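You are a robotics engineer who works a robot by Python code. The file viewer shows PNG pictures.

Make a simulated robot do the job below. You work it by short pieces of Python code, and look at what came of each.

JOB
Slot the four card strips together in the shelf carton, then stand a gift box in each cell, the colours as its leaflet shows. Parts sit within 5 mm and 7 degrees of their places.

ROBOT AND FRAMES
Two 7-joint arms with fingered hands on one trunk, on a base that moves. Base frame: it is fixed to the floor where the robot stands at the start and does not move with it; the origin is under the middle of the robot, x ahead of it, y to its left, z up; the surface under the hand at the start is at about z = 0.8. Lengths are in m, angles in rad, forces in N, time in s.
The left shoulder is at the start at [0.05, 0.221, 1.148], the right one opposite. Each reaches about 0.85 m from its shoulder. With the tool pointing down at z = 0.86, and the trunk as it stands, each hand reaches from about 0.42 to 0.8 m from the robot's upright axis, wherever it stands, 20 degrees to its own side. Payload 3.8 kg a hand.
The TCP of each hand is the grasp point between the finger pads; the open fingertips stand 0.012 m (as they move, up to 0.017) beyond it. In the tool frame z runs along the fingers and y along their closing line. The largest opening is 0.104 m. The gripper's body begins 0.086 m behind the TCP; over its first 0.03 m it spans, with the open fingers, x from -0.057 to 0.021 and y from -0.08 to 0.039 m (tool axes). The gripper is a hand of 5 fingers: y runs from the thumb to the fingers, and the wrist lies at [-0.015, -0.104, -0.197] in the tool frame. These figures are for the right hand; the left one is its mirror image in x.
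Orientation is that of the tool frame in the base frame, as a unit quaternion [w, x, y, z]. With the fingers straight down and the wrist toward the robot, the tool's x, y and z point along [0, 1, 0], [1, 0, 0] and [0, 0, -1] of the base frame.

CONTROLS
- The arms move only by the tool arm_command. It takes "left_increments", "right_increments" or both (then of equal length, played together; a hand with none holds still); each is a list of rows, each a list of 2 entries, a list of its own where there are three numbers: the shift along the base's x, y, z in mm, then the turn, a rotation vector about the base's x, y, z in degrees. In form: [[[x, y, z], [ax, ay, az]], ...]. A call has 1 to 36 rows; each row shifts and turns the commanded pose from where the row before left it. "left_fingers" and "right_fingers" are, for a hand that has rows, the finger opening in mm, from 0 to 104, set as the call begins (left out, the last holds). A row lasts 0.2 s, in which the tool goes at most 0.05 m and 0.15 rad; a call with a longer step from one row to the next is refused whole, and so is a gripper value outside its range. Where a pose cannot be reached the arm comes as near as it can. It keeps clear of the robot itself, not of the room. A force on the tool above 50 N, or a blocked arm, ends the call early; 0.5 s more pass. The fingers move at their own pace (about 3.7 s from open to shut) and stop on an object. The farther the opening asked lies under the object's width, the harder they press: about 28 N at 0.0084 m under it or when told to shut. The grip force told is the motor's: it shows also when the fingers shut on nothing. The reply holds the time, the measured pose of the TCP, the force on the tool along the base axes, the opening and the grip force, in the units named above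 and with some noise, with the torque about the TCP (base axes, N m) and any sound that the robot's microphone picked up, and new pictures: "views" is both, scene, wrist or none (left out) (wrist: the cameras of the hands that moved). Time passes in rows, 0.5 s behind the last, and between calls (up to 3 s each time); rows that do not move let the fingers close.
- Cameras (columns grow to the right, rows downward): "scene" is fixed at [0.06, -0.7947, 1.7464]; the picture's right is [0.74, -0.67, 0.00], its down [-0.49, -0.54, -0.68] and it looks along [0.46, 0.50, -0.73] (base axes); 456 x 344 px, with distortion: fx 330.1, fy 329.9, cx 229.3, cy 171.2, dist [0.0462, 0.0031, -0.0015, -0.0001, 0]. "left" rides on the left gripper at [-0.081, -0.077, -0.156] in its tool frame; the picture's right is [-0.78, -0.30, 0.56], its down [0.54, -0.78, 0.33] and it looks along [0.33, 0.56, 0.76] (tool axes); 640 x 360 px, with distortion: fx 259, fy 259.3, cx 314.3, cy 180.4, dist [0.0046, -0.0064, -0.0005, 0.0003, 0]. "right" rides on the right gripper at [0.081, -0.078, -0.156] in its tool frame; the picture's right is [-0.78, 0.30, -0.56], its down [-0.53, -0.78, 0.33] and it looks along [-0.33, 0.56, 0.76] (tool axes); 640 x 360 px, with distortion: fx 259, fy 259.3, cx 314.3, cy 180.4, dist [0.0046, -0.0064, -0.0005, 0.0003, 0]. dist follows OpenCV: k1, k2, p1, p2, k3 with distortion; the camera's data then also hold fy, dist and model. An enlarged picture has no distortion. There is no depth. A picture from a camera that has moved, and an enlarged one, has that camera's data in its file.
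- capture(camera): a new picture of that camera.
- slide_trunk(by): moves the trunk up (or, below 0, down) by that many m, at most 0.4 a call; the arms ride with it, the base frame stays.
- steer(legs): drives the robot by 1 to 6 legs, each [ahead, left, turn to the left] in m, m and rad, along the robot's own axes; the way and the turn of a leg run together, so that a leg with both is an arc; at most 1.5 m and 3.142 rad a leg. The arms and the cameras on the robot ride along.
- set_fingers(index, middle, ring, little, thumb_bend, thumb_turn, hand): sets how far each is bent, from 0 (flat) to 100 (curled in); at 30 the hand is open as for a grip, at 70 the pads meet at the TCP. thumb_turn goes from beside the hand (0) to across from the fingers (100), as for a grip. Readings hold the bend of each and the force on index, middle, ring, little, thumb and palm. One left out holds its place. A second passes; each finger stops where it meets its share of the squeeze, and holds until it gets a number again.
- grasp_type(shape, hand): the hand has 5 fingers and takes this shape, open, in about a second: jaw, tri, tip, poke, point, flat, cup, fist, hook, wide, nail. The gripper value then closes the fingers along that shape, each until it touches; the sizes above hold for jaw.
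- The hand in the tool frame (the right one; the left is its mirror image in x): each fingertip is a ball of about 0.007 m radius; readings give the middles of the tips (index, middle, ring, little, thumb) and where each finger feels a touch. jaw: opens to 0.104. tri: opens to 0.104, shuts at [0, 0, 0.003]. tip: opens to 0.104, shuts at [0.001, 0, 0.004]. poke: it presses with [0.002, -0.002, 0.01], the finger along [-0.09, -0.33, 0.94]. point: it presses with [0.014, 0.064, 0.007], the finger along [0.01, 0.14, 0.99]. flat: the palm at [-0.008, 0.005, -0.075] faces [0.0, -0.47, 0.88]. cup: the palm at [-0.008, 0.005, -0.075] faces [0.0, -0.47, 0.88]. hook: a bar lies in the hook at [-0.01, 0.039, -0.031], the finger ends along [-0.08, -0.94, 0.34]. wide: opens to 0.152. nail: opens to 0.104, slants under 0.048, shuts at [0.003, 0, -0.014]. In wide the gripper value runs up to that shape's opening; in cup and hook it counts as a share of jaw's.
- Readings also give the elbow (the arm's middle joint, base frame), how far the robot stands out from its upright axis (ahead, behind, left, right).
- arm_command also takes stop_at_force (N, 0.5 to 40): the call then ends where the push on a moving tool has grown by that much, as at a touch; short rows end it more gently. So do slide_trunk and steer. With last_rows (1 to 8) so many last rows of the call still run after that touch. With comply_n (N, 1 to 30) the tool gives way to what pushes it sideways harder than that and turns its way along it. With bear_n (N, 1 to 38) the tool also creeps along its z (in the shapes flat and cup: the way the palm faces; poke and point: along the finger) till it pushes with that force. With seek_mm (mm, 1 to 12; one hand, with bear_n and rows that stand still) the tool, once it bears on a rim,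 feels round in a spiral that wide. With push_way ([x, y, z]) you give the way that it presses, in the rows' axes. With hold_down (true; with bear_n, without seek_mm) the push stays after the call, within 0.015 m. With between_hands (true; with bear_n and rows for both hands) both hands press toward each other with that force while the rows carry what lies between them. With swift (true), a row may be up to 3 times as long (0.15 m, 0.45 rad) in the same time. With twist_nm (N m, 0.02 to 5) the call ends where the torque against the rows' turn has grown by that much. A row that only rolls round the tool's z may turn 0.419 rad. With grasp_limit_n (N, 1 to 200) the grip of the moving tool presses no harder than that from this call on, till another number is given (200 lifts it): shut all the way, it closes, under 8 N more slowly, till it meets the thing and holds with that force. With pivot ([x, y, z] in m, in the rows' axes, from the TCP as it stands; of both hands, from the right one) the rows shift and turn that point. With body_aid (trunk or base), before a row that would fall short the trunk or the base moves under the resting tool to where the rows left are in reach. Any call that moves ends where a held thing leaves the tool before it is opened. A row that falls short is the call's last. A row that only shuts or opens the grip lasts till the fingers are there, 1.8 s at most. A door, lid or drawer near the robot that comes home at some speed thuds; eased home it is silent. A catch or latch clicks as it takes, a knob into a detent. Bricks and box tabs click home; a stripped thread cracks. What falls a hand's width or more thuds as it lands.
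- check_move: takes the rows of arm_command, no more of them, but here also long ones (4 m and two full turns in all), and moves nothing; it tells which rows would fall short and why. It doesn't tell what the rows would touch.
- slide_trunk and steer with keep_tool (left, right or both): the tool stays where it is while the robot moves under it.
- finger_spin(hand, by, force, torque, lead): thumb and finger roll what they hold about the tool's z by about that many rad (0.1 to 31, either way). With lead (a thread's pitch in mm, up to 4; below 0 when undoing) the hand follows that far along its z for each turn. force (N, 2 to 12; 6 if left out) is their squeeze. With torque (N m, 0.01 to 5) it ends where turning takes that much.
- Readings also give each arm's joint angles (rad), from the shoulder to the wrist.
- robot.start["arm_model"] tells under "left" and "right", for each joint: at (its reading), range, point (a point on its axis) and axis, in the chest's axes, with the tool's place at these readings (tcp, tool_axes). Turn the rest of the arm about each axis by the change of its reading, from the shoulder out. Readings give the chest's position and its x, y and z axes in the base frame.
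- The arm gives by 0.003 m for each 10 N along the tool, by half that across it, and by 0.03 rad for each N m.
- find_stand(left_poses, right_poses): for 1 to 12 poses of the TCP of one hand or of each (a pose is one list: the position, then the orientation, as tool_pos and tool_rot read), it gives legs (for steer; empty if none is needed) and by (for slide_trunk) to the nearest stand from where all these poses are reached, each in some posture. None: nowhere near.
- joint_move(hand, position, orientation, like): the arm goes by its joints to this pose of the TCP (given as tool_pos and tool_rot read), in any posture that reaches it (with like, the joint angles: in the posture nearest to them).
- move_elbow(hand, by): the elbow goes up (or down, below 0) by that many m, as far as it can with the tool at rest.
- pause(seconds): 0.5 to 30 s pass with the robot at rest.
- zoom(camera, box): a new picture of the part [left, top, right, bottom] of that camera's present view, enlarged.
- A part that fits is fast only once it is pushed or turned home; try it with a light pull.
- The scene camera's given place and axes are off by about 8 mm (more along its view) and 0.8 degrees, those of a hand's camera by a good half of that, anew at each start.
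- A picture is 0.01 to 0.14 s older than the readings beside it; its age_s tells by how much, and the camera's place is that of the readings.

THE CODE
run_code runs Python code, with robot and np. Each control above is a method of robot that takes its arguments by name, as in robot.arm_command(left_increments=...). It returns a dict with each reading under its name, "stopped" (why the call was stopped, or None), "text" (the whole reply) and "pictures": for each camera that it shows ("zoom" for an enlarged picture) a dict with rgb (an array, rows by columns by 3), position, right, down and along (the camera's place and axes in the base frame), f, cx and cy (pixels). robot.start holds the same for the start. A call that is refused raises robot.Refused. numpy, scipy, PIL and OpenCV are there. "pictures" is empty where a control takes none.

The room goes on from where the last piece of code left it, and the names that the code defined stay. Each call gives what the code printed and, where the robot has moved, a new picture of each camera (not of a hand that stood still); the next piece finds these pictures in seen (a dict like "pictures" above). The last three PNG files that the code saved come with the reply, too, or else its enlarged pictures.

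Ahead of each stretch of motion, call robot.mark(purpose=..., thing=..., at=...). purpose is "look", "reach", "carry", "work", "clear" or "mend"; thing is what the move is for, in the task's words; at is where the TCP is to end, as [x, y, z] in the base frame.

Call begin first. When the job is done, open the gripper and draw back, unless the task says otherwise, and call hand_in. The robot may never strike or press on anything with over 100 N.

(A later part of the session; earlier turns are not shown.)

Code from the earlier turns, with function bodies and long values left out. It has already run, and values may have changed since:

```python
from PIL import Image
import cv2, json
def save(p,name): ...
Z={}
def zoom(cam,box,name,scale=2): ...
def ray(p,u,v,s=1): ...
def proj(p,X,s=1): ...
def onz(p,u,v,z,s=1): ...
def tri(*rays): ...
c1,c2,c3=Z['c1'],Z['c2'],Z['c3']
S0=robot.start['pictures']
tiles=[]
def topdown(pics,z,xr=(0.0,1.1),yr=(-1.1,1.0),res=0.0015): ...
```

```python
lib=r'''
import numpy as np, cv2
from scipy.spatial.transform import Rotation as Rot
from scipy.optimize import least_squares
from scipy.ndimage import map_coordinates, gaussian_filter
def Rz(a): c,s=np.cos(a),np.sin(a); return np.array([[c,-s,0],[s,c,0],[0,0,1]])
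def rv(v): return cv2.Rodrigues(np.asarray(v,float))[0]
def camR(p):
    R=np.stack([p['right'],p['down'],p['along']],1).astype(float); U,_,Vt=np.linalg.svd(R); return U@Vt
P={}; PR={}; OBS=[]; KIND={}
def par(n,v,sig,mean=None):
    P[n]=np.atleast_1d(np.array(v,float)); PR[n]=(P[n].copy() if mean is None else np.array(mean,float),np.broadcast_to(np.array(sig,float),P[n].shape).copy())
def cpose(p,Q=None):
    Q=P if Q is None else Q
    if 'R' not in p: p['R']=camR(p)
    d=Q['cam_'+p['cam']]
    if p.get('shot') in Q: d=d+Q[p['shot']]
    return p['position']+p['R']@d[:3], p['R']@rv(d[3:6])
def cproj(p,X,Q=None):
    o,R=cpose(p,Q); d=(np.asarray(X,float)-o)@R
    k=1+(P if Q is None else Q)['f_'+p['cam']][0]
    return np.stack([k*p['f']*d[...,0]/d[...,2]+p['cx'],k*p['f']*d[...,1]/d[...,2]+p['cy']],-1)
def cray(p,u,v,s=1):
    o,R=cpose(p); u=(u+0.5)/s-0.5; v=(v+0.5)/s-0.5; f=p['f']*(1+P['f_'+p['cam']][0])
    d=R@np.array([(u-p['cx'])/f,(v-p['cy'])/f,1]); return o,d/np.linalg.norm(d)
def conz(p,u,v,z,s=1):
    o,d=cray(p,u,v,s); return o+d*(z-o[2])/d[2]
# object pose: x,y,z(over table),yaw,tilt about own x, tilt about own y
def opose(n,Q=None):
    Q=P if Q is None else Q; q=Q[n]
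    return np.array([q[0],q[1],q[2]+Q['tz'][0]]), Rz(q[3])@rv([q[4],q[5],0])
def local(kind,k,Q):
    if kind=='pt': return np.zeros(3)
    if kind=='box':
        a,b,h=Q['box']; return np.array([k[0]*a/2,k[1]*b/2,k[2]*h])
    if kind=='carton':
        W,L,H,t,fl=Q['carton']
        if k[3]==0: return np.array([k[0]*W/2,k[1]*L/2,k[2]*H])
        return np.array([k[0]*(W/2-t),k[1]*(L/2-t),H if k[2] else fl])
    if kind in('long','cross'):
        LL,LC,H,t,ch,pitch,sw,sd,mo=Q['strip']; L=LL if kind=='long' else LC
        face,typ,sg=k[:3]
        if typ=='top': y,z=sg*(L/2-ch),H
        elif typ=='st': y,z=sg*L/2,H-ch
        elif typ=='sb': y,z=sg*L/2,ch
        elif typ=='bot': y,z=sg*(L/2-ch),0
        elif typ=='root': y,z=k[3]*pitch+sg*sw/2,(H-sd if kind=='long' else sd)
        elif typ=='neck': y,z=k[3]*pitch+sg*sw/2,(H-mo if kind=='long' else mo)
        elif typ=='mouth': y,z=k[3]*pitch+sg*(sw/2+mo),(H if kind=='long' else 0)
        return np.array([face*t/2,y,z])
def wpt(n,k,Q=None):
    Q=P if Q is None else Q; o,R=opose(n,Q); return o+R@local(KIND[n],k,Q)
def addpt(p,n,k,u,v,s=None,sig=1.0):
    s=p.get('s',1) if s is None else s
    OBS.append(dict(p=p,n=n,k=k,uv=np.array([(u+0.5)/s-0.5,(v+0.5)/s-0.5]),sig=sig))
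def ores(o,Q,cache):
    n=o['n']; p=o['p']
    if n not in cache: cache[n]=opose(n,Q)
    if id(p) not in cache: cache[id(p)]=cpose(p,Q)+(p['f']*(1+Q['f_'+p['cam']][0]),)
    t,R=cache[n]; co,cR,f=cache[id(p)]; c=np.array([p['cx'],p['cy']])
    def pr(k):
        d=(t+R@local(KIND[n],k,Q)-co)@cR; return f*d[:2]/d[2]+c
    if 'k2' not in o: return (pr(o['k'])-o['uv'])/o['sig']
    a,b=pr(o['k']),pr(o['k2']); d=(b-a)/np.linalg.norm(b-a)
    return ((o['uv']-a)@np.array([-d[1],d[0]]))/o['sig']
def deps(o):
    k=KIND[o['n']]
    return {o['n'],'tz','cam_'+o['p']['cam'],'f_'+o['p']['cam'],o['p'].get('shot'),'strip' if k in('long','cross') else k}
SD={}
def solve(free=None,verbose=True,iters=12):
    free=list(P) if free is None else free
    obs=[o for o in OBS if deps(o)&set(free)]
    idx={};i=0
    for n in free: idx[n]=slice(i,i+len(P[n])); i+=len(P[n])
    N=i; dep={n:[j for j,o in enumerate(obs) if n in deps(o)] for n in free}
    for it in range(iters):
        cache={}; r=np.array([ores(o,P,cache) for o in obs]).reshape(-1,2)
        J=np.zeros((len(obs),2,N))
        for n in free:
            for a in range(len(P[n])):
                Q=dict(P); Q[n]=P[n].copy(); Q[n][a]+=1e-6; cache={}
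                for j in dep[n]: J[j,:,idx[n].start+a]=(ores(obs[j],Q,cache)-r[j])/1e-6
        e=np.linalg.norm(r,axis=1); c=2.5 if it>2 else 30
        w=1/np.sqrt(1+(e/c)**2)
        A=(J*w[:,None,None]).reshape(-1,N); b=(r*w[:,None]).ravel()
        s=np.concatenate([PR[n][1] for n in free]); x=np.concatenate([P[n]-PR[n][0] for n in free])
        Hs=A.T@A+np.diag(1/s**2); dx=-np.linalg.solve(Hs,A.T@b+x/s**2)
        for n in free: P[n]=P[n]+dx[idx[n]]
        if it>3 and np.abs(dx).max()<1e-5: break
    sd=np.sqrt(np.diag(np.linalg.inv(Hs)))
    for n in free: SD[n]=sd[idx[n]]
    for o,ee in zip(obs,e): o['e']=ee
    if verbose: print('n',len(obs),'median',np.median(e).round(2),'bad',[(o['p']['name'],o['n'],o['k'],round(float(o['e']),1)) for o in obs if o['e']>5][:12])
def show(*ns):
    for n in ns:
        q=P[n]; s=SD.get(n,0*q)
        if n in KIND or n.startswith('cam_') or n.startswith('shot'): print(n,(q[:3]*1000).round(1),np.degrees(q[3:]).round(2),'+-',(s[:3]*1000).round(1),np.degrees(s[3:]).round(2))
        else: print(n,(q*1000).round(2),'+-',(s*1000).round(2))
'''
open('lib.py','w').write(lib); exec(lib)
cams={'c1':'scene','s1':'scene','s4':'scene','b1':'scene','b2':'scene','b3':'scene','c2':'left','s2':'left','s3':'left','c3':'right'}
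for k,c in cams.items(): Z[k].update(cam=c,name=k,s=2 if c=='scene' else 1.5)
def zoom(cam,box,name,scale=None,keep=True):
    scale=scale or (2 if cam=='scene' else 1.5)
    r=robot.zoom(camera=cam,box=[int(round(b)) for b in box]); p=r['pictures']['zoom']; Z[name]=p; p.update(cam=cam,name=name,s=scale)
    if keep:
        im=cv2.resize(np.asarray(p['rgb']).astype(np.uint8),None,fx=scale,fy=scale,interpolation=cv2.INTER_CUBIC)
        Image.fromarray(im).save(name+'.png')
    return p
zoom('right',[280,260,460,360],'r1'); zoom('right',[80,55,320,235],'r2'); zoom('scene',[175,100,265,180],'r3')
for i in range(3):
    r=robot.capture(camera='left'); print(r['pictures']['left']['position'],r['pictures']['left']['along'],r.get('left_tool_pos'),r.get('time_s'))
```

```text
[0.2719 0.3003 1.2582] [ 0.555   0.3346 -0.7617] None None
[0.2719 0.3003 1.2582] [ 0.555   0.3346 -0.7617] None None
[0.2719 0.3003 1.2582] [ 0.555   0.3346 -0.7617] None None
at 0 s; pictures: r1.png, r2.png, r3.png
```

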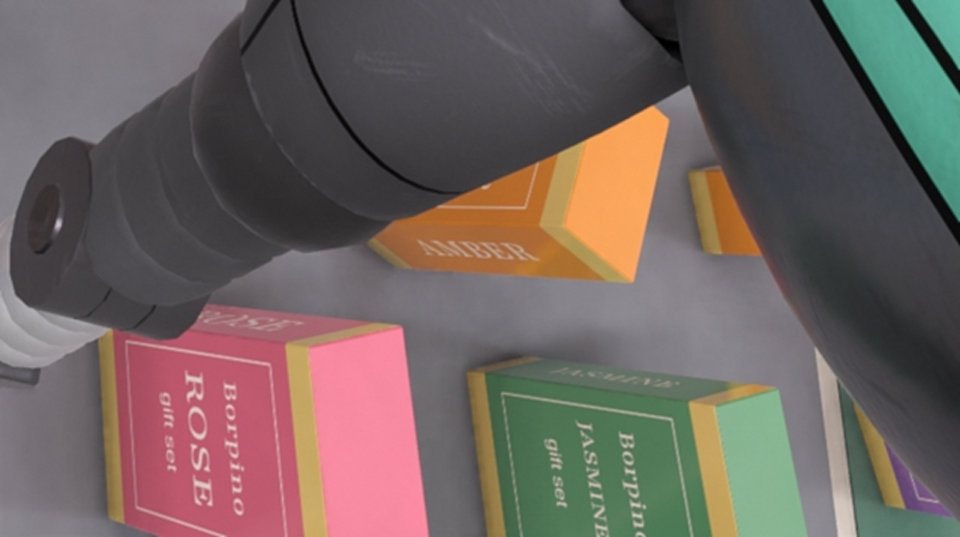

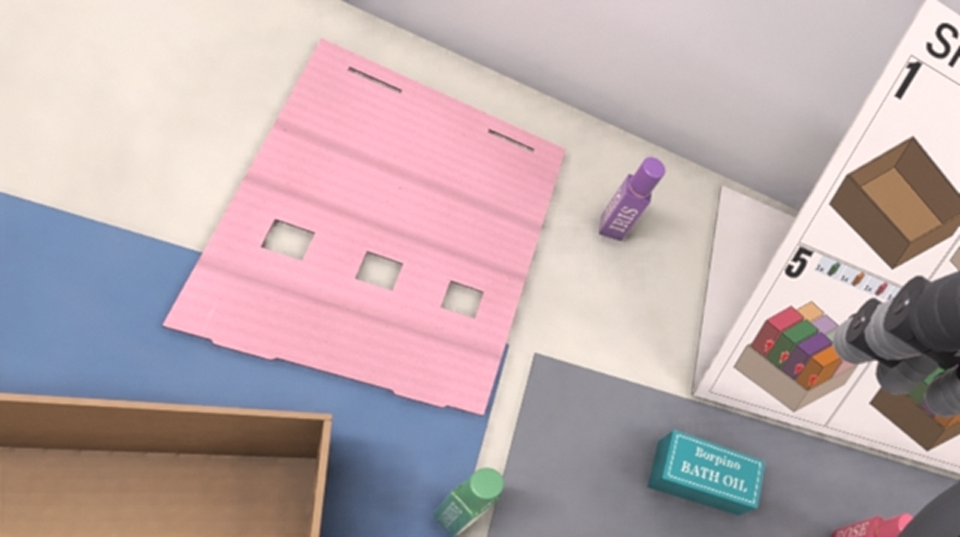

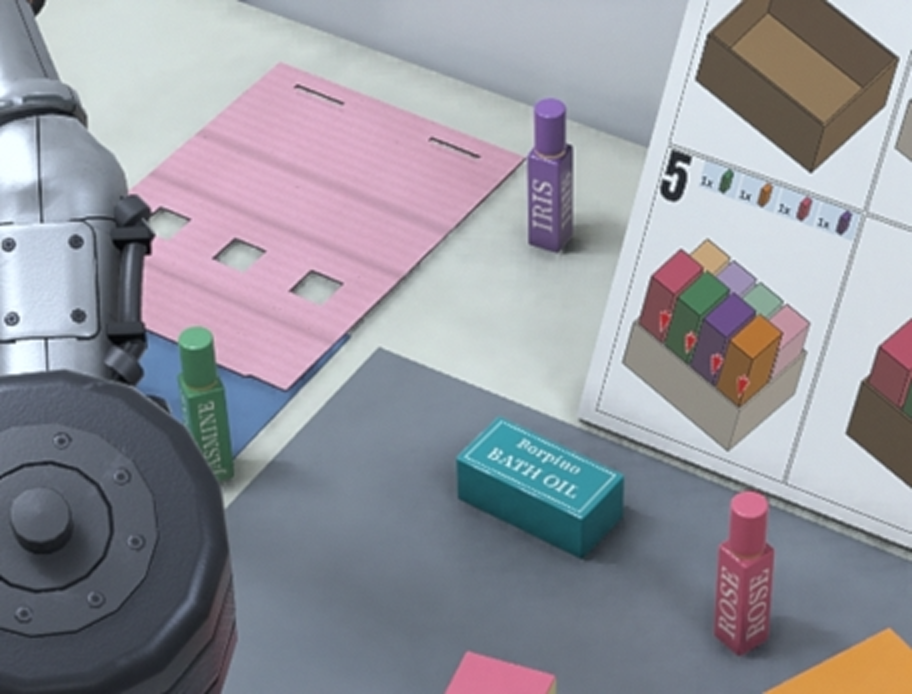

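```python
D=np.radians
par('cam_scene',np.zeros(6),[.008,.008,.012,D(.8),D(.8),D(.8)])
for c in('left','right'): par('cam_'+c,np.zeros(6),[.004,.004,.006,D(.45),D(.45),D(.45)])
for c in('left','right','scene'): par('f_'+c,[0],[0.01])
par('tz',[0.8],[0.01]); par('box',[.06,.037,.11],.01); par('carton',[.138,.177,.07,.003,.003],[.01,.01,.01,.002,.001])
par('strip',[.168,.13,.06,.003,.005,.043,.004,.03,.003],[.02,.02,.02,.002,.003,.005,.002,.01,.003])
def addobj(n,kind,x,y,yaw,z=0,sz=0.0007,st=D(0.05)):
    KIND[n]=kind; par(n,[x,y,z,yaw,0,0],[.1,.1,sz,1,st,st])
def near(p,n,u,v,ks,sig=1):
    s=p['s']; uv=np.array([(u+.5)/s-.5,(v+.5)/s-.5])
    k=min(ks,key=lambda k:np.linalg.norm(cproj(p,wpt(n,k))-uv)); addpt(p,n,k,u,v,sig=sig); return k
TOP=[(a,b,1) for a in(1,-1) for b in(1,-1)]; BOT=[(a,b,0) for a in(1,-1) for b in(1,-1)]
def newbox(n,pic,tops,bots):
    p=Z[pic]; X=np.array([conz(p,u,v,0.91,p['s']) for u,v in tops]); c=X.mean(0)
    e=max([X[1]-X[0],X[2]-X[1]],key=np.linalg.norm); yaw=np.arctan2(e[1],e[0]); yaw=(yaw-D(28)+np.pi/2)%np.pi-np.pi/2+D(28)
    addobj(n,'box',c[0],c[1],yaw)
    for u,v in tops: near(p,n,u,v,TOP)
    for u,v in bots: near(p,n,u,v,BOT,1.5)
newbox('GL','s4',[(279,385),(345,316),(176,283),(106,351)],[(403,686),(464,621),(241,654)])
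newbox('VL','s4',[(527,201),(624,151),(518,80),(422,128)],[(633,499),(720,450),(529,427)])
newbox('P1','b1',[(173,218),(270,243),(331,120),(238,94)],[(185,423),(276,449),(332,336)])
newbox('O1','b1',[(552,139),(613,203),(749,131),(687,69)],[(537,350),(593,409)])
newbox('GR','b1',[(608,457),(714,488),(767,349),(663,319)],[(587,655),(685,685)])
newbox('O2','b2',[(270,112),(438,156),(452,81),(287,38)],[(213,289),(367,333)])
newbox('VR','b2',[(504,476),(615,492),(601,337),(495,321)],[(417,642),(522,659),(412,497)])
newbox('P2','b3',[(456,336),(600,299),(451,114),(311,147)],[(173,494),(308,680),(439,647)])
addobj('C','carton',.5,.145,D(28))
for pic,k,u,v in [('c1',(-1,1,1,0),102,401),('c1',(1,1,1,0),372,81),('c1',(-1,1,0,0),168,611),('c1',(1,1,0,1),425,288),('c1',(-1,1,1,1),119,396),
  ('c2',(-1,1,1,0),574,445),('c2',(1,1,1,0),266,345),('c2',(1,-1,1,0),456,55),('c2',(-1,-1,1,0),824,75),('c2',(-1,1,0,0),569,506),('c2',(1,1,0,0),298,406),('c2',(1,-1,0,1),466,153),('c2',(-1,-1,1,1),812,80),('c2',(1,1,1,1),277,342),
  ('c3',(1,-1,1,0),561,79),('c3',(-1,-1,1,0),522,432),('c3',(1,-1,1,1),552,85),('c3',(-1,-1,1,1),513,424),('c3',(1,1,0,1),18,108)]:
    addpt(Z[pic],'C',k,u,v)
def freept(n,obs):
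    X,_=tri(*[cray(Z[pic],u,v,Z[pic]['s']) for pic,u,v in obs]); KIND[n]='pt'; par(n,[X[0],X[1],X[2]-P['tz'][0],0,0,0],[.1,.1,.1,1,1,1])
    for pic,u,v in obs: addpt(Z[pic],n,0,u,v)
freept('pk1',[('r2',322,39),('r3',280,63),('c2',76,134)])
freept('pk2',[('r2',566,150),('r3',526,156)])
freept('pk3',[('r2',484,414),('r3',286,389),('c2',487,28),('c3',729,79)])
freept('pk4',[('r2',164,325),('c2',284,240)])
freept('mat1',[('r2',535,353),('r3',380,347),('c3',786,11)])
freept('bo1',[('r2',673,430),('r3',499,417)]);freept('bo2',[('r2',757,509),('r3',583,519)]);freept('bo3',[('r2',663,478),('r3',457,458)])
solve()
for u,v in [(574,343),(490,278),(396,434)]: near(Z['s3'],'GL',u,v,TOP)
for u,v in [(693,362),(622,307),(619,492)]: near(Z['s3'],'GL',u,v,BOT)
for u,v in [(343,52),(379,122),(265,212),(233,138)]: near(Z['s3'],'VL',u,v,TOP)
for u,v in [(515,180),(482,117),(417,249)]: near(Z['s3'],'VL',u,v,BOT)
for u,v in [(308,346),(402,325)]: near(Z['r1'],'P1',u,v,TOP)
near(Z['r1'],'P1',110,518,BOT)
for u,v in [(564,228),(633,282),(669,119)]: near(Z['r1'],'O1',u,v,TOP)
for u,v in [(715,405),(777,388)]: near(Z['r1'],'GR',u,v,TOP)
near(Z['r1'],'GR',467,371,BOT);near(Z['r1'],'O2',688,171,BOT);near(Z['r1'],'O2',703,253,BOT);near(Z['r1'],'VR',886,506,BOT)
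solve()
show('cam_scene','cam_left','cam_right','f_scene','f_left','f_right','tz','box','carton','C','GL','VL','P1','O1','GR','O2','VR','P2')
```

```text
n 92 median 0.41 bad []
n 117 median 0.47 bad []
cam_scene [ 2.   4.5 -0.4] [ 0.04 -0.35  0.27] +- [5.4 4.3 9. ] [0.11 0.19 0.19]
cam_left [-1.6 -3.   2.5] [ 0.11 -0.54  0.26] +- [3.1 3.2 3.9] [0.18 0.17 0.2 ]
cam_right [-1.7  1.9 -4.2] [ 0.35 -0.39  0.15] +- [3.  2.9 3.8] [0.19 0.14 0.2 ]
f_scene [6.77] +- [5.04]
f_left [-2.44] +- [4.65]
f_right [-0.38] +- [4.89]
tz [799.12] +- [5.02]
box [ 61.15  36.07 121.34] +- [0.53 0.34 1.05]
carton [136.05 171.63  74.17   2.89   3.38] +- [1.19 1.48 0.85 0.21 0.67]
C [498.1 151.4  -0. ] [28.24 -0.    0.01] +- [3.4 3.  0.6] [0.27 0.05 0.05]
GL [348.1 457.8   0.2] [-59.03  -0.01  -0.01] +- [3.6 4.1 0.5] [0.41 0.05 0.05]
VL [465.4 492.1  -0.2] [95.74 -0.01 -0.01] +- [3.9 4.4 0.6] [0.43 0.05 0.05]
P1 [ 522.8 -250.7   -0.2] [27.   -0.    0.01] +- [3.6 4.2 0.5] [0.47 0.05 0.05]
O1 [ 637.2 -336.     0.3] [-8.59 -0.   -0.  ] +- [4.1 4.8 0.4] [0.49 0.05 0.05]
GR [ 560.6 -425.5   -0.2] [25.93  0.   -0.  ] +- [4.  5.3 0.4] [0.5  0.05 0.05]
O2 [ 706.2 -550.9   -0. ] [-62.63   0.01  -0.  ] +- [4.9 6.4 0.5] [0.67 0.05 0.05]
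VR [ 644.8 -673.6    0.1] [36.86  0.    0.01] +- [4.9 7.1 0.6] [0.56 0.05 0.05]
P2 [ 936.8 -533.7    0. ] [63.5  -0.    0.01] +- [6.2 6.7 0.7] [0.46 0.05 0.05]
at 0 s; pictures: none, as the robot has not moved
```

```python
zoom('left',[215,300,295,360],'s5'); zoom('left',[265,305,355,360],'s6')
for n,pts in dict(L=[(297,120),(654,269)],X3=[(250,188),(529,306)],X2=[(161,241),(441,363)],X1=[(352,422)]).items():
    for z in(0.86,0.87,0.88):
        X=np.array([conz(Z['s1'],u,v,z,2) for u,v in pts]); print(n,z,X.mean(0),np.linalg.norm(X[0]-X[-1]),np.degrees(np.arctan2(*(X[0]-X[-1])[[1,0]]))-90)
```

```text
L 0.86 [0.3979 0.6948 0.86  ] 0.1573425753596326 16.748913518529008
L 0.87 [0.3941 0.6779 0.87  ] 0.15556191769745834 16.748913518528994
L 0.88 [0.3902 0.661  0.88  ] 0.15378126003528456 16.748913518528994
X3 0.86 [0.3672 0.6854 0.86  ] 0.12214621737315419 16.906516488972883
X3 0.87 [0.3637 0.6686 0.87  ] 0.12076387951975388 16.906516488972898
X3 0.88 [0.3602 0.6518 0.88  ] 0.11938154166635355 16.906516488972883
X2 0.86 [0.336 0.676 0.86 ] 0.12255163933891093 16.752943108850957
X2 0.87 [0.3329 0.6593 0.87  ] 0.12116471329488218 16.752943108850957
X2 0.88 [0.3297 0.6427 0.88  ] 0.11977778725085363 16.752943108850914
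X1 0.86 [0.3225 0.6073 0.86  ] 0.0 -90.0
X1 0.87 [0.3195 0.5913 0.87  ] 0.0 -90.0
X1 0.88 [0.3166 0.5754 0.88  ] 0.0 -90.0
at 0 s; pictures: s5.png, s6.png
```

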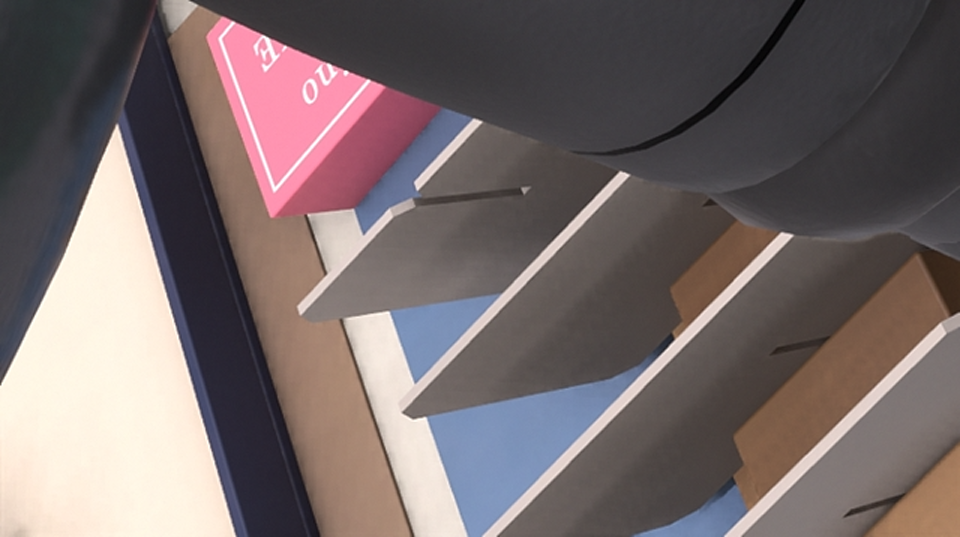

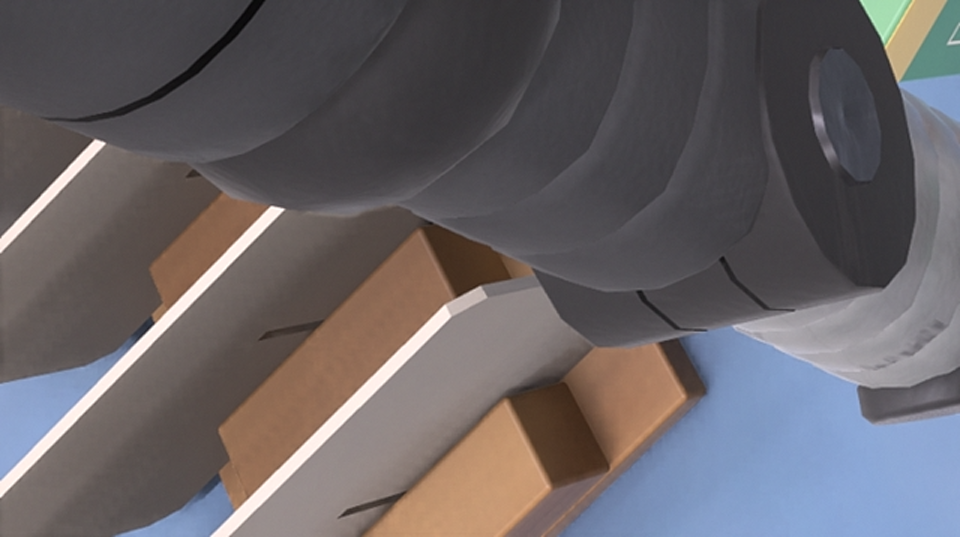

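```python
_local=local
def local(kind,k,Q):
    if kind in('long','cross'):
        LL,LC,H,t,cx,cz,pitch,sw,sd,mx,mz,bx,bz=Q['strip']; L=LL if kind=='long' else LC
        face,typ,sg=k[:3]
        if typ=='top': y,z=sg*(L/2-cx),H
        elif typ=='st': y,z=sg*L/2,H-cz
        elif typ=='sb': y,z=sg*L/2,bz
        elif typ=='bot': y,z=sg*(L/2-bx),0
        elif typ=='root': y,z=k[3]*pitch+sg*sw/2,(H-sd if kind=='long' else sd)
        elif typ=='neck': y,z=k[3]*pitch+sg*sw/2,(H-mz if kind=='long' else mz)
        elif typ=='mouth': y,z=k[3]*pitch+sg*(sw/2+mx),(H if kind=='long' else 0)
        return np.array([face*t/2,y,z])
    return _local(kind,k,Q)
par('strip',[.163,.128,.065,.0025,.004,.006,.042,.0035,.033,.002,.004,.004,.006],[.02,.02,.02,.002,.003,.003,.005,.002,.01,.002,.003,.002,.002])
for n,k,x,y in [('L','long',.394,.677),('X3','cross',.3637,.668),('X2','cross',.333,.659),('X1','cross',.302,.65)]:
    addobj(n,k,x,y,D(16.8),z=0.006,sz=0.005,st=D(1)); PR[n][1][4]=D(0.1)
for pic,n,k,u,v in [('s5','L',(-1,'top',1),303,316),('s5','L',(1,'top',1),297,311),('s5','L',(-1,'mouth',1,1),393,216),('s5','L',(1,'mouth',1,1),388,211),('s5','L',(-1,'mouth',-1,1),420,189),('s5','L',(1,'mouth',-1,1),414,184),('s5','L',(-1,'root',1,1),524,195),('s5','L',(-1,'root',-1,1),530,187),
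 ('s5','X3',(-1,'top',1),404,411),('s5','X3',(1,'top',1),399,405),('s5','X3',(-1,'st',1),413,419),('s5','X3',(-1,'root',1,0),701,208),('s5','X2',(-1,'root',1,0),769,356),('s5','X2',(-1,'root',-1,0),778,346),
 ('s5','X3',(-1,'sb',1),613,377),
 ('s6','X1',(-1,'top',-1),450,317),('s6','X1',(1,'top',-1),445,305),('s6','X1',(-1,'st',-1),488,296),('s6','X1',(1,'st',-1),482,285),('s6','X1',(-1,'root',1,0),336,519),('s6','X1',(-1,'root',-1,0),347,509),
 ('s1','L',(-1,'top',1),295,120),('s1','L',(-1,'top',-1),653,269),('s1','L',(-1,'st',-1),669,293),('s1','L',(-1,'root',0,-1),607,338),
 ('s1','X3',(-1,'top',1),248,188),('s1','X3',(-1,'top',-1),528,307),('s1','X3',(-1,'root',0,0),427,349),('s1','X2',(-1,'top',1),159,241),('s1','X2',(-1,'top',-1),440,364),('s1','X2',(-1,'root',0,0),341,404),
 ('s1','X1',(-1,'top',-1),350,423),('s1','X1',(-1,'st',-1),365,447),('s1','X1',(-1,'sb',-1),441,609),('s1','X1',(-1,'bot',-1),436,621),('s1','X1',(-1,'root',0,0),252,461)]:
    addpt(Z[pic],n,k,u,v)
solve(); show('strip','L','X3','X2','X1','tz','carton')
def Rtool(yaw):  # fingers down, tool y at this yaw
    return Rz(yaw)@np.array([[0,1,0],[1,0,0],[0,0,-1.]])
def q_of(R): q=Rot.from_matrix(R).as_quat(); return [q[3],q[0],q[1],q[2]]
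def R_of(q): return Rot.from_quat([q[1],q[2],q[3],q[0]]).as_matrix()
last=robot.start
CMD={h:(np.array(last[h+'_tool_pos']),R_of(last[h+'_tool_rot'])) for h in('left','right')}
def chk(h,poses):
    p,R=CMD[h]; rows=[]
    for p2,R2 in poses:
        rows.append([list((np.array(p2)-p)*1000),list(np.degrees(Rot.from_matrix(R2@R.T).as_rotvec()))]); p,R=np.array(p2),R2
    return robot.check_move(**{h+'_increments':rows})
r=chk('left',[([.394,.677,.95],Rtool(D(17))),([.394,.677,.855],Rtool(D(17))),([.394,.677,1.0],Rtool(D(17))),([.498,.151,1.0],Rtool(D(28))),([.498,.151,.85],Rtool(D(28))),([.498,.151,1.0],Rtool(D(28))),([.302,.65,1.0],Rtool(D(17))),([.302,.65,.855],Rtool(D(17))),([.302,.65,1.0],Rtool(D(17))),([.518,.114,1.0],Rtool(D(-62))),([.518,.114,.85],Rtool(D(-62)))])
print(r)
```

```text
n 153 median 0.55 bad []
strip [162.74 129.01  70.3    1.63   3.86   6.23  41.17   2.93  35.57   2.94   4.     4.85   5.72] +- [1.79 1.31 0.76 0.16 0.23 0.3  0.63 0.27 0.49 0.24 3.   0.89 0.59]
L [391.4 668.3   5.7] [16.95  0.01  0.22] +- [4.3 6.2 2.2] [0.39 0.1  0.45]
X3 [360.9 657.6   6.4] [16.56 -0.03  0.  ] +- [4.2 5.7 1.5] [0.37 0.1  0.34]
X2 [329.9 648.1   6.6] [16.64 -0.01  0.77] +- [4.1 5.5 1.4] [0.5  0.1  0.66]
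X1 [299.7 639.8   6.1] [16.85  0.03  0.08] +- [4.1 5.4 1.1] [0.39 0.1  0.44]
tz [799.25] +- [4.98]
carton [135.99 171.73  74.06   2.92   3.35] +- [1.17 1.46 0.84 0.22 0.67]
{'stopped': None, 'text': 'every row is in reach\nleft fingertips at the last pose, as now bent (base frame): [[0.54, 0.06, 0.847], [0.555, 0.067, 0.846], [0.571, 0.075, 0.85], [0.582, 0.084, 0.869], [0.49, 0.166, 0.848]]', 'every row is in reach': '', 'left fingertips at the last pose, as now bent (base frame)': [[0.54, 0.06, 0.847], [0.555, 0.067, 0.846], [0.571, 0.075, 0.85], [0.582, 0.084, 0.869], [0.49, 0.166, 0.848]], 'pictures': {}}
at 0 s; pictures: scene
```

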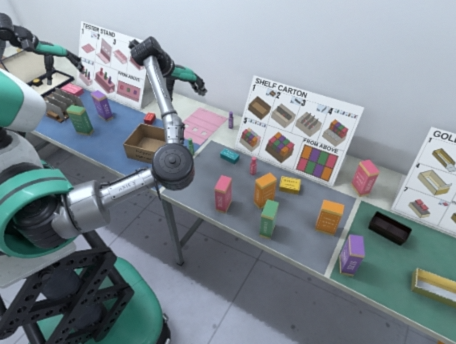

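```python
def cpt(u,v,z): o,R=opose('C'); x=o+R@np.array([u,v,0]); x[2]=z; return x
def spt(n,u,v,z): o,R=opose(n); x=o+Rz(P[n][3])@np.array([u,v,0]); x[2]=z; return x
cy=P['C'][3]; ry=D(16.8)
Rp=[(spt('L',0,-.055,.98),Rtool(ry)),(spt('L',0,-.055,.865),Rtool(ry)),(spt('L',0,-.055,1.02),Rtool(ry)),(cpt(0,-.055,1.0),Rtool(cy)),(cpt(0,-.055,.862),Rtool(cy))]
Lp=[(spt('X1',0,0,.98),Rtool(ry)),(spt('X1',0,0,.865),Rtool(ry)),(spt('X1',0,0,1.02),Rtool(ry)),(cpt(0,.041,1.0),Rtool(cy-np.pi/2)),(cpt(0,.041,.862),Rtool(cy-np.pi/2)),(cpt(0,-.041,.98),Rtool(cy-np.pi/2)),(cpt(0,-.041,.862),Rtool(cy-np.pi/2)),(cpt(0.033,-.02,1.05),Rtool(cy)),(cpt(0.033,-.02,.9),Rtool(cy))]
r=robot.find_stand(right_poses=[list(p)+q_of(R) for p,R in Rp],left_poses=[list(p)+q_of(R) for p,R in Lp]); print(r['text'])
def chk_at(stand,h,poses):
    now=last['robot x, y, heading']; T=Rz(now[2])@Rz(-stand[2])
    return chk(h,[(T@(p-np.array([stand[0],stand[1],0]))+np.array([now[0],now[1],0]),T@R) for p,R in poses])['text'].split('\n'+h+' fingertips')[0]
for s,hd in [(0.2,17),(0.25,17),(0.3,17),(0.2,28),(0.25,28),(0.25,5)]:
    st=(-s*np.sin(D(17.3)),s*np.cos(D(17.3)),D(hd))
    print(s,hd,'R:',chk_at(st,'right',Rp)); print('     L:',chk_at(st,'left',Lp))
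for z in(0.05,0.15,0.25): print(onz(S0['left'],542,325,z),onz(S0['left'],585,288,z),onz(S0['scene'],168,330,z))
print(onz(S0['scene'],180,265,0),onz(S0['scene'],88,192,0))
```

```text
legs: None
by: None
0.2 17 R: right hand would fall short: row 1, 2, 3 (row 1: joint 2 at its end (1 is at the shoulder); short by 0.051 m and 0.0 rad; another posture of the arm reaches the last pose; with body_aid the robot looks for a place from which the rows are in reach)
     L: left hand would fall short: row 4, 5, 6, 7, 8, 9 (row 4: the arm would meet the other arm; short by 0.089 m and 0.262 rad; the last pose is in reach with the trunk moved by -0.05 m; with body_aid the robot looks for a place from which the rows are in reach)
0.25 17 R: every row is in reach
     L: left hand would fall short: row 4, 5, 6, 7, 8, 9 (row 4: the arm would meet the other arm; short by 0.126 m and 0.367 rad; no clear posture reaches the last pose from here; it does with the base 0.0 m ahead and -0.1 to the left; it does with the tool turned by [-0.297, -0.436, 0.0] rad about the base axes; with body_aid the robot looks for a place from which the rows are in reach)
0.3 17 R: every row is in reach
     L: left hand would fall short: row 4, 6, 7, 8, 9 (row 4: the arm would meet the other arm; short by 0.134 m and 0.384 rad; no clear posture reaches the last pose from here; it does with the base 0.0 m ahead and -0.2 to the left; with body_aid the robot looks for a place from which the rows are in reach)
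0.2 28 R: every row is in reach
     L: left hand would fall short: row 4, 5, 6, 7, 8, 9 (row 4: the arm would meet the other arm; short by 0.155 m and 0.436 rad; no clear posture reaches the last pose from here; it does with the base 0.0 m ahead and -0.1 to the left; it does with the tool turned by [-0.367, -0.367, 0.0] rad about the base axes; with body_aid the robot looks for a place from which the rows are in reach)
0.25 28 R: every row is in reach
     L: left hand would fall short: row 5, 6, 7, 8, 9 (row 5: joint 2 at its end (1 is at the shoulder); short by 0.009 m and 0.0 rad; no clear posture reaches the last pose from here; it does with the base 0.0 m ahead and -0.2 to the left; with body_aid the robot looks for a place from which the rows are in reach)
0.25 5 R: right hand would fall short: row 1, 2, 3, 4 (row 1: joint 2 at its end (1 is at the shoulder); short by 0.079 m and 0.052 rad; another posture of the arm reaches the last pose; with body_aid the robot looks for a place from which the rows are in reach)
     L: left hand would fall short: row 4, 5, 6, 7, 8, 9 (row 4: the arm would meet the other arm; short by 0.044 m and 0.122 rad; another posture of the arm reaches the last pose; with body_aid the robot looks for a place from which the rows are in reach)
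[0.1522 0.2603 0.05  ] [0.205  0.0934 0.05  ] [ 0.2049 -0.1988  0.05  ]
[0.1621 0.2637 0.15  ] [0.2106 0.1106 0.15  ] [ 0.1964 -0.2339  0.15  ]
[0.172 0.267 0.25 ] [0.2161 0.1277 0.25  ] [ 0.1878 -0.2691  0.25  ]
[0.4592 0.0587 0.    ] [ 0.323   0.9134 -0.    ]
at 0 s; pictures: scene
```

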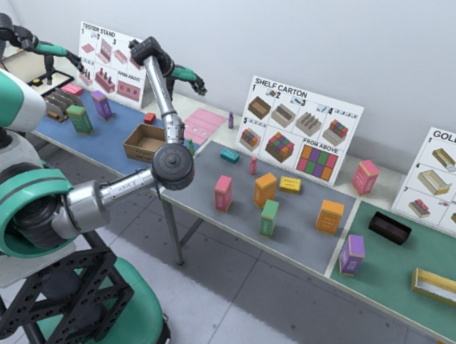

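```python
AM={h:{k:np.array(v) for k,v in robot.start['arm_model'][h].items()} for h in('left','right')}
def fk(h,q):
    m=AM[h]; R=np.eye(3); t=np.zeros(3); pts=[]; ax=[]
    for i in range(7):
        p=R@m['point'][i]+t; a=R@m['axis'][i]; a=a/np.linalg.norm(a); pts.append(p); ax.append(a)
        Ri=rv(a*(q[i]-m['at'][i])); R=Ri@R; t=Ri@(t-p)+p
    return R@m['tcp']+t, R@m['tool_axes'].T, np.array(pts), np.array(ax)
def chest(r): return np.array(r['chest position']),np.array(r['chest axes']).T
CH0=chest(robot.start)
def chest_at(st,dz=0): return Rz(st[2])@CH0[0]+np.array([st[0],st[1],dz]),Rz(st[2])@CH0[1]
def ik(h,p,R,ch,q0,margin=0.0,wq=0.002,qref=None):
    pc=ch[1].T@(p-ch[0]); Rc=ch[1].T@R; lo,hi=AM[h]['range'].T; qref=q0 if qref is None else qref
    def f(q):
        a,b,_,_=fk(h,q); return np.r_[a-pc,0.3*Rot.from_matrix(b@Rc.T).as_rotvec(),wq*(q-qref)]
    def jac(q):
        a,b,pts,ax=fk(h,q); return np.vstack([np.cross(ax,a-pts).T,0.3*ax.T,wq*np.eye(7)])
    s=least_squares(f,np.clip(q0,lo+margin+1e-4,hi-margin-1e-4),jac=jac,bounds=(lo+margin,hi-margin),max_nfev=40)
    return s.x,np.linalg.norm(s.fun[:6])
for h in('left','right'):
    a,b,pts,_=fk(h,robot.start[h+'_joint angles']); print(CH0[0]+CH0[1]@a,CH0[0]+CH0[1]@pts[3],CH0[0]+CH0[1]@pts[5])
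def track(h,poses,ch,q=None,margin=0.08,verbose=False):
    q=np.array(last[h+'_joint angles']) if q is None else q; a,b,_,_=fk(h,q); p0,R0=ch[0]+ch[1]@a,ch[1]@b; out=[]
    for p,R in poses:
        w=Rot.from_matrix(R@R0.T).as_rotvec(); n=int(max(np.linalg.norm(p-p0)/0.12,np.linalg.norm(w)/0.5))+1
        for i in range(1,n+1): q,e=ik(h,p0+(p-p0)*i/n,rv(w*i/n)@R0,ch,q,margin)
        p0,R0=p,R; out.append(int(e*1000))
        if verbose: print(p.round(3),q.round(2),int(e*1000),'elbow',(ch[0]+ch[1]@fk(h,q)[2][3]).round(3))
    return out
for s,hd in [(0,0),(0,25),(0.1,28),(0.15,28),(0.15,35),(0.2,22),(0.25,17),(0.3,10)]:
    st=(-s*np.sin(D(17.3)),s*np.cos(D(17.3)),D(hd)); ch=chest_at(st)
    print(s,hd,track('right',Rp,ch),track('left',Lp,ch))
```

```text
[0.3484 0.3814 1.1033] [0.0711 0.4929 1.0371] [0.2437 0.3964 1.3004]
[ 0.5613 -0.027   1.1233] [ 0.3277 -0.3107  1.1811] [ 0.4569 -0.0418  1.3206]
0 0 [285, 286, 285, 0, 0] [0, 0, 0, 0, 0, 0, 0, 0, 0]
0 25 [162, 166, 163, 0, 0] [0, 0, 0, 0, 0, 0, 0, 0, 0]
0.1 28 [69, 73, 71, 0, 0] [0, 0, 0, 0, 0, 0, 0, 0, 0]
0.15 28 [31, 35, 33, 0, 0] [0, 0, 0, 167, 198, 238, 266, 258, 278]
0.15 35 [0, 4, 3, 0, 0] [0, 0, 0, 211, 241, 281, 307, 296, 316]
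0.2 22 [22, 25, 23, 0, 0] [0, 0, 0, 0, 0, 10, 14, 41, 39]
0.25 17 [8, 11, 10, 0, 0] [0, 0, 0, 175, 207, 250, 278, 278, 297]
0.3 10 [5, 8, 7, 0, 0] [0, 0, 0, 0, 0, 23, 27, 62, 59]
at 0 s; pictures: none, as the robot has not moved
```

```python
import time
TA=D(17.3)
def stand(a,s,hd): return (a*np.cos(TA)-s*np.sin(TA),a*np.sin(TA)+s*np.cos(TA),D(hd))
def marg(h,p,R,ch,branch=None,ret=False):
    # best joint margin on the present wrist branch
    pc=ch[1].T@(p-ch[0]); Rc=ch[1].T@R; lo,hi=AM[h]['range'].T; lo=lo.copy(); lo[3]=0.35
    q0=np.array([1.0,.2,.6,1.3,1.6,-1.0,1.0]) if h=='left' else np.array([1.2,.2,-.9,1.3,-1.9,1.0,-1.8])
    def f(q):
        a,b,_,_=fk(h,q); return np.r_[a-pc,0.3*Rot.from_matrix(b@Rc.T).as_rotvec(),0.004*np.exp(-3*(q-lo)),0.004*np.exp(-3*(hi-q))]
    def jac(q):
        a,b,pts,ax=fk(h,q); return np.vstack([np.cross(ax,a-pts).T,0.3*ax.T,np.diag(-.012*np.exp(-3*(q-lo))),np.diag(.012*np.exp(-3*(hi-q)))])
    s=least_squares(f,q0,jac=jac,method='lm',max_nfev=60); q=s.x
    m=min((q-lo).min(),(hi-q).min()) if np.linalg.norm(s.fun[:6])<0.003 else -1
    return (round(float(m),2),q) if ret else round(float(m),2)
def bpt(n,z): return np.array([P[n][0],P[n][1],z])
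t=time.time()
print('stand1')
for a,s,hd in [(0,0,55),(0,.1,45),(0,.15,40),(0,.15,50),(0,.2,35),(0,.2,45),(0,.3,25),(0,.35,17)]:
    ch=chest_at(stand(a,s,hd)); print(a,s,hd,[marg('right',*Rp[i],ch) for i in(1,2)],[marg('left',*Lp[i],ch) for i in(1,2)],[marg('left',spt('X3',0,0,z),Rtool(ry),ch) for z in(.865,1.02)])
print('stand2')
for a,s,hd in [(0,0,0),(0,0,10),(0,0,20),(0,0.05,10),(0,0.05,20),(0,0.1,10),(0,-0.05,15),(0,-.05,25)]:
    ch=chest_at(stand(a,s,hd))
    print(a,s,hd,'R',[marg('right',p,R,ch) for p,R in [Rp[4],(bpt('P1',.91),Rtool(P['P1'][3])),(bpt('O1',.91),Rtool(P['O1'][3])),(bpt('O1',1.06),Rtool(P['O1'][3])),(cpt(.033,.062,.91),Rtool(cy)),(cpt(.033,.062,1.06),Rtool(cy))]],
      'L',[marg('left',p,R,ch) for p,R in [Lp[1],Lp[2],Lp[4],Lp[6],(bpt('GL',.91),Rtool(P['GL'][3])),(bpt('VL',.91),Rtool(P['VL'][3]-np.pi/2)),Lp[7],Lp[8]]])
print('stand3')
for a,s,hd in [(0,-.2,17),(0,-.2,30),(0,-.3,30),(0,-.3,45),(0,-.35,40),(0,-.4,50),(0,-.5,17)]:
    ch=chest_at(stand(a,s,hd))
    print(a,s,hd,'R',[marg('right',p,R,ch) for p,R in [(bpt(n,.91),Rtool(P[n][3])) for n in('GR','O2','VR','P2')]+[(bpt('P2',.91),Rtool(P['P2'][3]-np.pi/2))]],[marg('right',cpt(-.033,v,1.0),Rtool(cy),ch) for v in(.062,.02,-.02,-.062)],marg('right',cpt(-.033,.062,1.0),Rtool(cy+np.pi/2),ch))
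print(time.time()-t)
```

```text
stand1
0 0 55 [-1.0, -1.0] [0.59, 0.61] [-1.0, -1.0]
0 0.1 45 [0.07, 0.11] [0.99, 0.91] [0.84, 0.86]
0 0.15 40 [0.24, 0.25] [0.8, 0.78] [1.07, 0.81]
0 0.15 50 [0.56, 0.54] [0.99, 0.91] [0.78, 0.79]
0 0.2 35 [0.32, 0.33] [0.64, 0.63] [0.92, 0.87]
0 0.2 45 [0.6, 0.56] [0.81, 0.76] [0.89, 0.9]
0 0.3 25 [0.43, 0.44] [0.42, 0.41] [0.68, 0.66]
0 0.35 17 [0.4, 0.42] [0.31, 0.29] [0.55, 0.54]
stand2
0 0 0 R [0.66, 0.15, 0.64, 0.5, 0.3, 0.29] L [0.68, 0.46, 0.6, 0.75, 0.5, 0.64, 0.5, 0.56]
0 0 10 R [0.62, 0.13, 0.66, 0.51, 0.53, 0.52] L [0.77, 0.58, 0.77, 0.93, 0.73, 0.71, 0.57, 0.62]
0 0 20 R [0.56, 0.02, 0.59, 0.54, 0.72, 0.72] L [0.86, 0.83, 0.95, 0.76, -1.0, 0.8, 0.61, 0.64]
0 0.05 10 R [0.62, -0.08, 0.5, 0.36, 0.68, 0.68] L [0.62, 0.58, 0.82, 0.89, 0.66, 0.69, 0.57, 0.61]
0 0.05 20 R [0.52, -0.16, 0.43, 0.38, 0.7, 0.72] L [0.71, 0.7, 0.88, 0.62, -1.0, 0.85, 0.46, 0.48]
0 0.1 10 R [0.64, -0.27, 0.31, 0.2, 0.73, 0.78] L [-1.0, -1.0, 0.89, 0.74, 0.58, 0.65, 0.53, 0.55]
0 -0.05 15 R [0.6, 0.27, 0.67, 0.63, 0.48, 0.48] L [0.93, 0.69, 0.83, 0.96, 0.69, 0.92, 0.6, 0.65]
0 -0.05 25 R [0.55, 0.13, 0.55, 0.61, 0.72, 0.69] L [1.06, 0.71, 0.97, 0.76, -1.0, 0.87, 0.64, 0.67]
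stand3
0 -0.2 17 R [0.25, 0.49, -1.0, -1.0, -1.0] [0.1, 0.25, 0.38, 0.52] -1.0
0 -0.2 30 R [0.15, 0.68, -1.0, -1.0, -1.0] [0.39, 0.53, 0.66, 0.67] -1.0
0 -0.3 30 R [-0.05, 0.59, -1.0, -1.0, 0.43] [-0.01, 0.18, 0.32, 0.47] -1.0
0 -0.3 45 R [-0.13, 0.45, 0.19, -1.0, 0.71] [0.39, 0.54, 0.6, 0.6] -1.0
0 -0.35 40 R [-0.19, 0.42, 0.07, -1.0, 0.75] [0.01, 0.23, 0.38, 0.53] -1.0
0 -0.4 50 R [-0.31, 0.28, 0.02, -1.0, 0.59] [0.04, 0.29, 0.45, 0.59] -1.0
0 -0.5 17 R [0.13, 0.33, 0.03, -1.0, 0.36] [-1.0, -1.0, -1.0, -1.0] -1.0
2.7643039226531982
at 0 s; pictures: none, as the robot has not moved
```

```python
def marg(h,p,R,ch,flip=False,ret=False):
    pc=ch[1].T@(p-ch[0]); Rc=ch[1].T@R; lo,hi=AM[h]['range'].T; lo=lo.copy(); lo[3]=0.25; best=(-1,None)
    if h=='left': Q0=[[1.0,.2,.6,1.3,1.6,-1.0,1.0],[.4,.9,.8,1.8,1.4,-1.5,0.]]
    elif not flip: Q0=[[1.2,.2,-.9,1.3,-1.9,1.0,-1.8],[.6,.6,-.6,1.5,-1.5,1.2,-2.8]]
    else: Q0=[[1.0,.2,-.6,1.3,1.2,-1.0,1.0],[.6,.6,-.6,1.5,1.6,-1.2,0.3]]
    def f(q):
        a,b,_,_=fk(h,q); return np.r_[a-pc,0.3*Rot.from_matrix(b@Rc.T).as_rotvec(),0.004*np.exp(-3*(q-lo)),0.004*np.exp(-3*(hi-q))]
    def jac(q):
        a,b,pts,ax=fk(h,q); return np.vstack([np.cross(ax,a-pts).T,0.3*ax.T,np.diag(-.012*np.exp(-3*(q-lo))),np.diag(.012*np.exp(-3*(hi-q)))])
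    for q0 in Q0:
        s=least_squares(f,np.array(q0),jac=jac,method='lm',max_nfev=80); q=s.x
        m=min((q-lo).min(),(hi-q).min()) if np.linalg.norm(s.fun[:6])<0.003 else -1
        if m>=best[0]: best=(round(float(m),2),q.round(2))
    return best if ret else best[0]
ch=chest_at(stand(0,.2,40)); print(marg('right',*Rp[1],ch,ret=True),marg('right',*Rp[1],ch,True,True))
ch=chest_at(stand(0,-.03,12))
for p,R in [Rp[4],(bpt('P1',.91),Rtool(P['P1'][3])),(bpt('GR',.91),Rtool(P['GR'][3])),(cpt(.033,.062,.91),Rtool(cy))]: print(marg('right',p,R,ch,ret=True),marg('right',p,R,ch,True,True))
for a,s,hd in [(0,-.2,17),(0,-.2,30),(0,-.3,30),(0,-.3,40),(0,-.35,45),(0.03,-.35,45)]:
  for fl in(0,1):
    ch=chest_at(stand(a,s,hd))
    print(a,s,hd,fl,'R',[marg('right',p,R,ch,fl) for p,R in [(bpt(n,.91),Rtool(P[n][3])) for n in('GR','O2','VR','P2')]+[(bpt(n,.91),Rtool(P[n][3]-np.pi/2)) for n in('VR','P2')]],[marg('right',cpt(-.033,v,1.0),Rtool(cy),ch,fl) for v in(.062,.02,-.02,-.062)],marg('right',cpt(-.033,.062,1.0),Rtool(cy+np.pi/2),ch,fl))
```

```text
(0.46, array([ 1.69,  0.06, -1.81,  1.12, -2.15,  1.32, -1.53])) (0.48, array([ 1.61,  0.08, -1.69,  1.12,  0.88, -1.37,  1.57]))
(0.61, array([ 1.72,  0.45, -1.83,  1.76, -2.25,  1.05, -1.86])) (0.75, array([ 1.52,  0.48, -1.61,  1.76,  0.79, -1.17,  1.16]))
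(0.35, array([ 0.02,  1.98, -0.19,  2.17, -1.74,  0.49, -2.6 ])) (0.35, array([-0.12,  1.34,  0.23,  2.17,  1.18, -1.05,  0.31]))
(-1.0, array([-0.6 ,  1.33,  0.78,  1.74, -1.58,  1.  , -3.42])) (0.78, array([ 1.29,  1.73, -1.32,  1.73,  1.82, -0.78, -0.34]))
(0.48, array([ 1.75,  0.08, -1.73,  1.47, -2.13,  1.17, -1.87])) (0.49, array([ 1.66,  0.09, -1.63,  1.47,  0.92, -1.24,  1.22]))
0 -0.2 17 0 R [0.25, 0.49, -1.0, -1.0, 0.75, -1.0] [0.1, 0.25, 0.38, 0.52] -1.0
0 -0.2 17 1 R [0.25, 0.48, 0.75, -1.0, 0.8, -1.0] [0.1, 0.25, 0.38, 0.52] 0.14
0 -0.2 30 0 R [0.15, 0.68, -1.0, -1.0, 0.48, -1.0] [0.39, 0.53, 0.66, 0.67] -1.0
0 -0.2 30 1 R [0.15, 0.69, 0.53, -1.0, 0.49, -1.0] [0.4, 0.53, 0.65, 0.66] 0.54
0 -0.3 30 0 R [-0.05, 0.59, 0.17, -1.0, 0.41, 0.53] [-0.01, 0.17, 0.32, 0.47] -1.0
0 -0.3 30 1 R [-0.05, 0.59, 0.55, -1.0, 0.41, 0.53] [-0.01, 0.18, 0.33, 0.47] 0.05
0 -0.3 40 0 R [-0.12, 0.49, 0.15, -1.0, 0.19, 0.75] [0.27, 0.42, 0.56, 0.63] -1.0
0 -0.3 40 1 R [-0.12, 0.49, 0.47, -1.0, 0.2, 0.75] [0.27, 0.42, 0.56, 0.62] 0.45
0 -0.35 45 0 R [-0.22, 0.38, 0.06, -1.0, 0.07, 0.76] [0.18, 0.36, 0.5, 0.61] -1.0
0 -0.35 45 1 R [-0.23, 0.38, 0.46, -1.0, 0.07, 0.87] [0.18, 0.36, 0.51, 0.6] 0.37
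0.03 -0.35 45 0 R [-0.31, 0.27, 0.07, -1.0, -0.03, 0.82] [0.18, 0.35, 0.49, 0.59] -1.0
0.03 -0.35 45 1 R [-0.31, 0.27, 0.43, 0.35, -0.03, 0.91] [0.19, 0.35, 0.49, 0.58] 0.42
at 0 s; pictures: none, as the robot has not moved
```

```python
def upd(r,show_=('left','right')):
    global last
    last=r
    print('t',r['time_s'],'stopped:',r['stopped'],'base',r.get('robot x, y, heading'),[l for l in r['text'].split('\n') if any(w in l.lower() for w in('sound','heard','thud','click','short'))])
    for h in show_:
        R=R_of(r[h+'_tool_rot'])
        print(h,r[h+'_tool_pos'],'yaw %.1f'%np.degrees(np.arctan2(R[1,1],R[0,1])),'z',R[:,2].round(3),'F',r[h+'_ft_force'],'M',r[h+'_moment'],'w',r[h+'_width'],'g',r[h+'_grasp_force'],r[h+'_finger forces'])
    return r
def leg_to(st):
    x,y,hd=last['robot x, y, heading']; d=Rz(-hd)[:2,:2]@np.array([st[0]-x,st[1]-y]); th=st[2]-hd
    V=np.array([[np.sin(th),-(1-np.cos(th))],[1-np.cos(th),np.sin(th)]])/th if abs(th)>1e-4 else np.eye(2)
    a=np.linalg.solve(V,d); return [float(a[0]),float(a[1]),float(th)]
def sync():
    for h in('left','right'): CMD[h]=(np.array(last[h+'_tool_pos']),R_of(last[h+'_tool_rot']))
robot.mark(purpose='reach',thing='long card strip',at=[float(x) for x in spt('L',0,-.055,.868)])
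upd(robot.grasp_type(shape='tri',hand='right'),()); upd(robot.grasp_type(shape='tri',hand='left'),())
st1=stand(0,.2,40); print(st1,leg_to(st1))
r=upd(robot.steer(legs=[leg_to(st1)])); sync(); print(r['text'])
```

```text
t 0.9 stopped: None base [0.0015, -0.0004, 0.004] []
t 1.8 stopped: None base [0.0015, -0.0004, 0.004] []
(np.float64(-0.059474974815557205), np.float64(0.1909521599005595), np.float64(0.6981317007977318)) [0.008723965103359455, 0.20473573017655455, 0.6941317007977318]
t 4.5 stopped: None base [-0.0608, 0.1932, 0.693] []
left [-0.0384, 0.7081, 1.1037] yaw 39.8 z [ 0.002 -0.001 -1.   ] F [0.6, 0.8, 0.1] M [0.01, -0.02, -0.03] w 0.1017 g 0.0 [0.0, 0.0, 0.0, 0.0, 0.0, 0.1]
right [0.3871, 0.5325, 1.1237] yaw 39.9 z [ 0.002 -0.001 -1.   ] F [0.0, 0.5, 0.0] M [-0.03, -0.01, 0.03] w 0.1019 g 0.1 [0.0, 0.0, 0.1, 0.0, 0.1, 0.0]
time_s: 4.5
left_tool_pos: [-0.0384, 0.7081, 1.1037]
left_tool_rot: [0.001, 0.424, 0.906, 0.0]
left_ft_force: [0.6, 0.8, 0.1]
left_moment: [0.01, -0.02, -0.03]
left_width: 0.1017
left_grasp_force: 0.0
left_shape: tri
left_bend: [31.0, 30.0, 95.0, 96.0, 30.0, 97.0]
left_finger forces: [0.0, 0.0, 0.0, 0.0, 0.0, 0.1]
left_fingertips: [[-0.0086, 0.058, 0.0029], [0.009, 0.0593, 0.0046], [0.0252, -0.007, -0.0548], [0.0352, -0.0082, -0.0613], [0.0001, -0.0595, 0.0019]]
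left_joint angles: [0.147, 1.108, 0.831, 2.323, 1.386, -1.915, 0.407]
left_elbow: [-0.322, 0.617, 1.0356]
right_tool_pos: [0.3871, 0.5325, 1.1237]
right_tool_rot: [0.001, 0.423, 0.906, 0.0]
right_ft_force: [0.0, 0.5, 0.0]
right_moment: [-0.03, -0.01, 0.03]
right_width: 0.1019
right_grasp_force: 0.1
right_shape: tri
right_bend: [31.0, 30.0, 95.0, 96.0, 30.0, 97.0]
right_finger forces: [0.0, 0.0, 0.1, 0.0, 0.1, 0.0]
right_fingertips: [[0.009, 0.0583, 0.0031], [-0.0094, 0.0586, 0.0039], [-0.0251, -0.0061, -0.0555], [-0.0357, -0.0072, -0.0619], [0.0003, -0.0596, 0.0021]]
right_joint angles: [1.791, 0.405, -1.168, 1.592, -2.089, 1.719, -2.101]
right_elbow: [0.3902, 0.1639, 1.1811]
trunk travel left (down, up): [-0.226, 0.23]
robot x, y, heading: [-0.0608, 0.1932, 0.693]
stands out: [0.637, 0.379, 0.566, 0.384]
chest position: [-0.0536, 0.2006, 1.1523]
chest axes: [[0.7595, 0.6353, -0.1399], [-0.6417, 0.7669, -0.0008], [0.1067, 0.0904, 0.9902]]
at 4 s; pictures: scene, right, left
```

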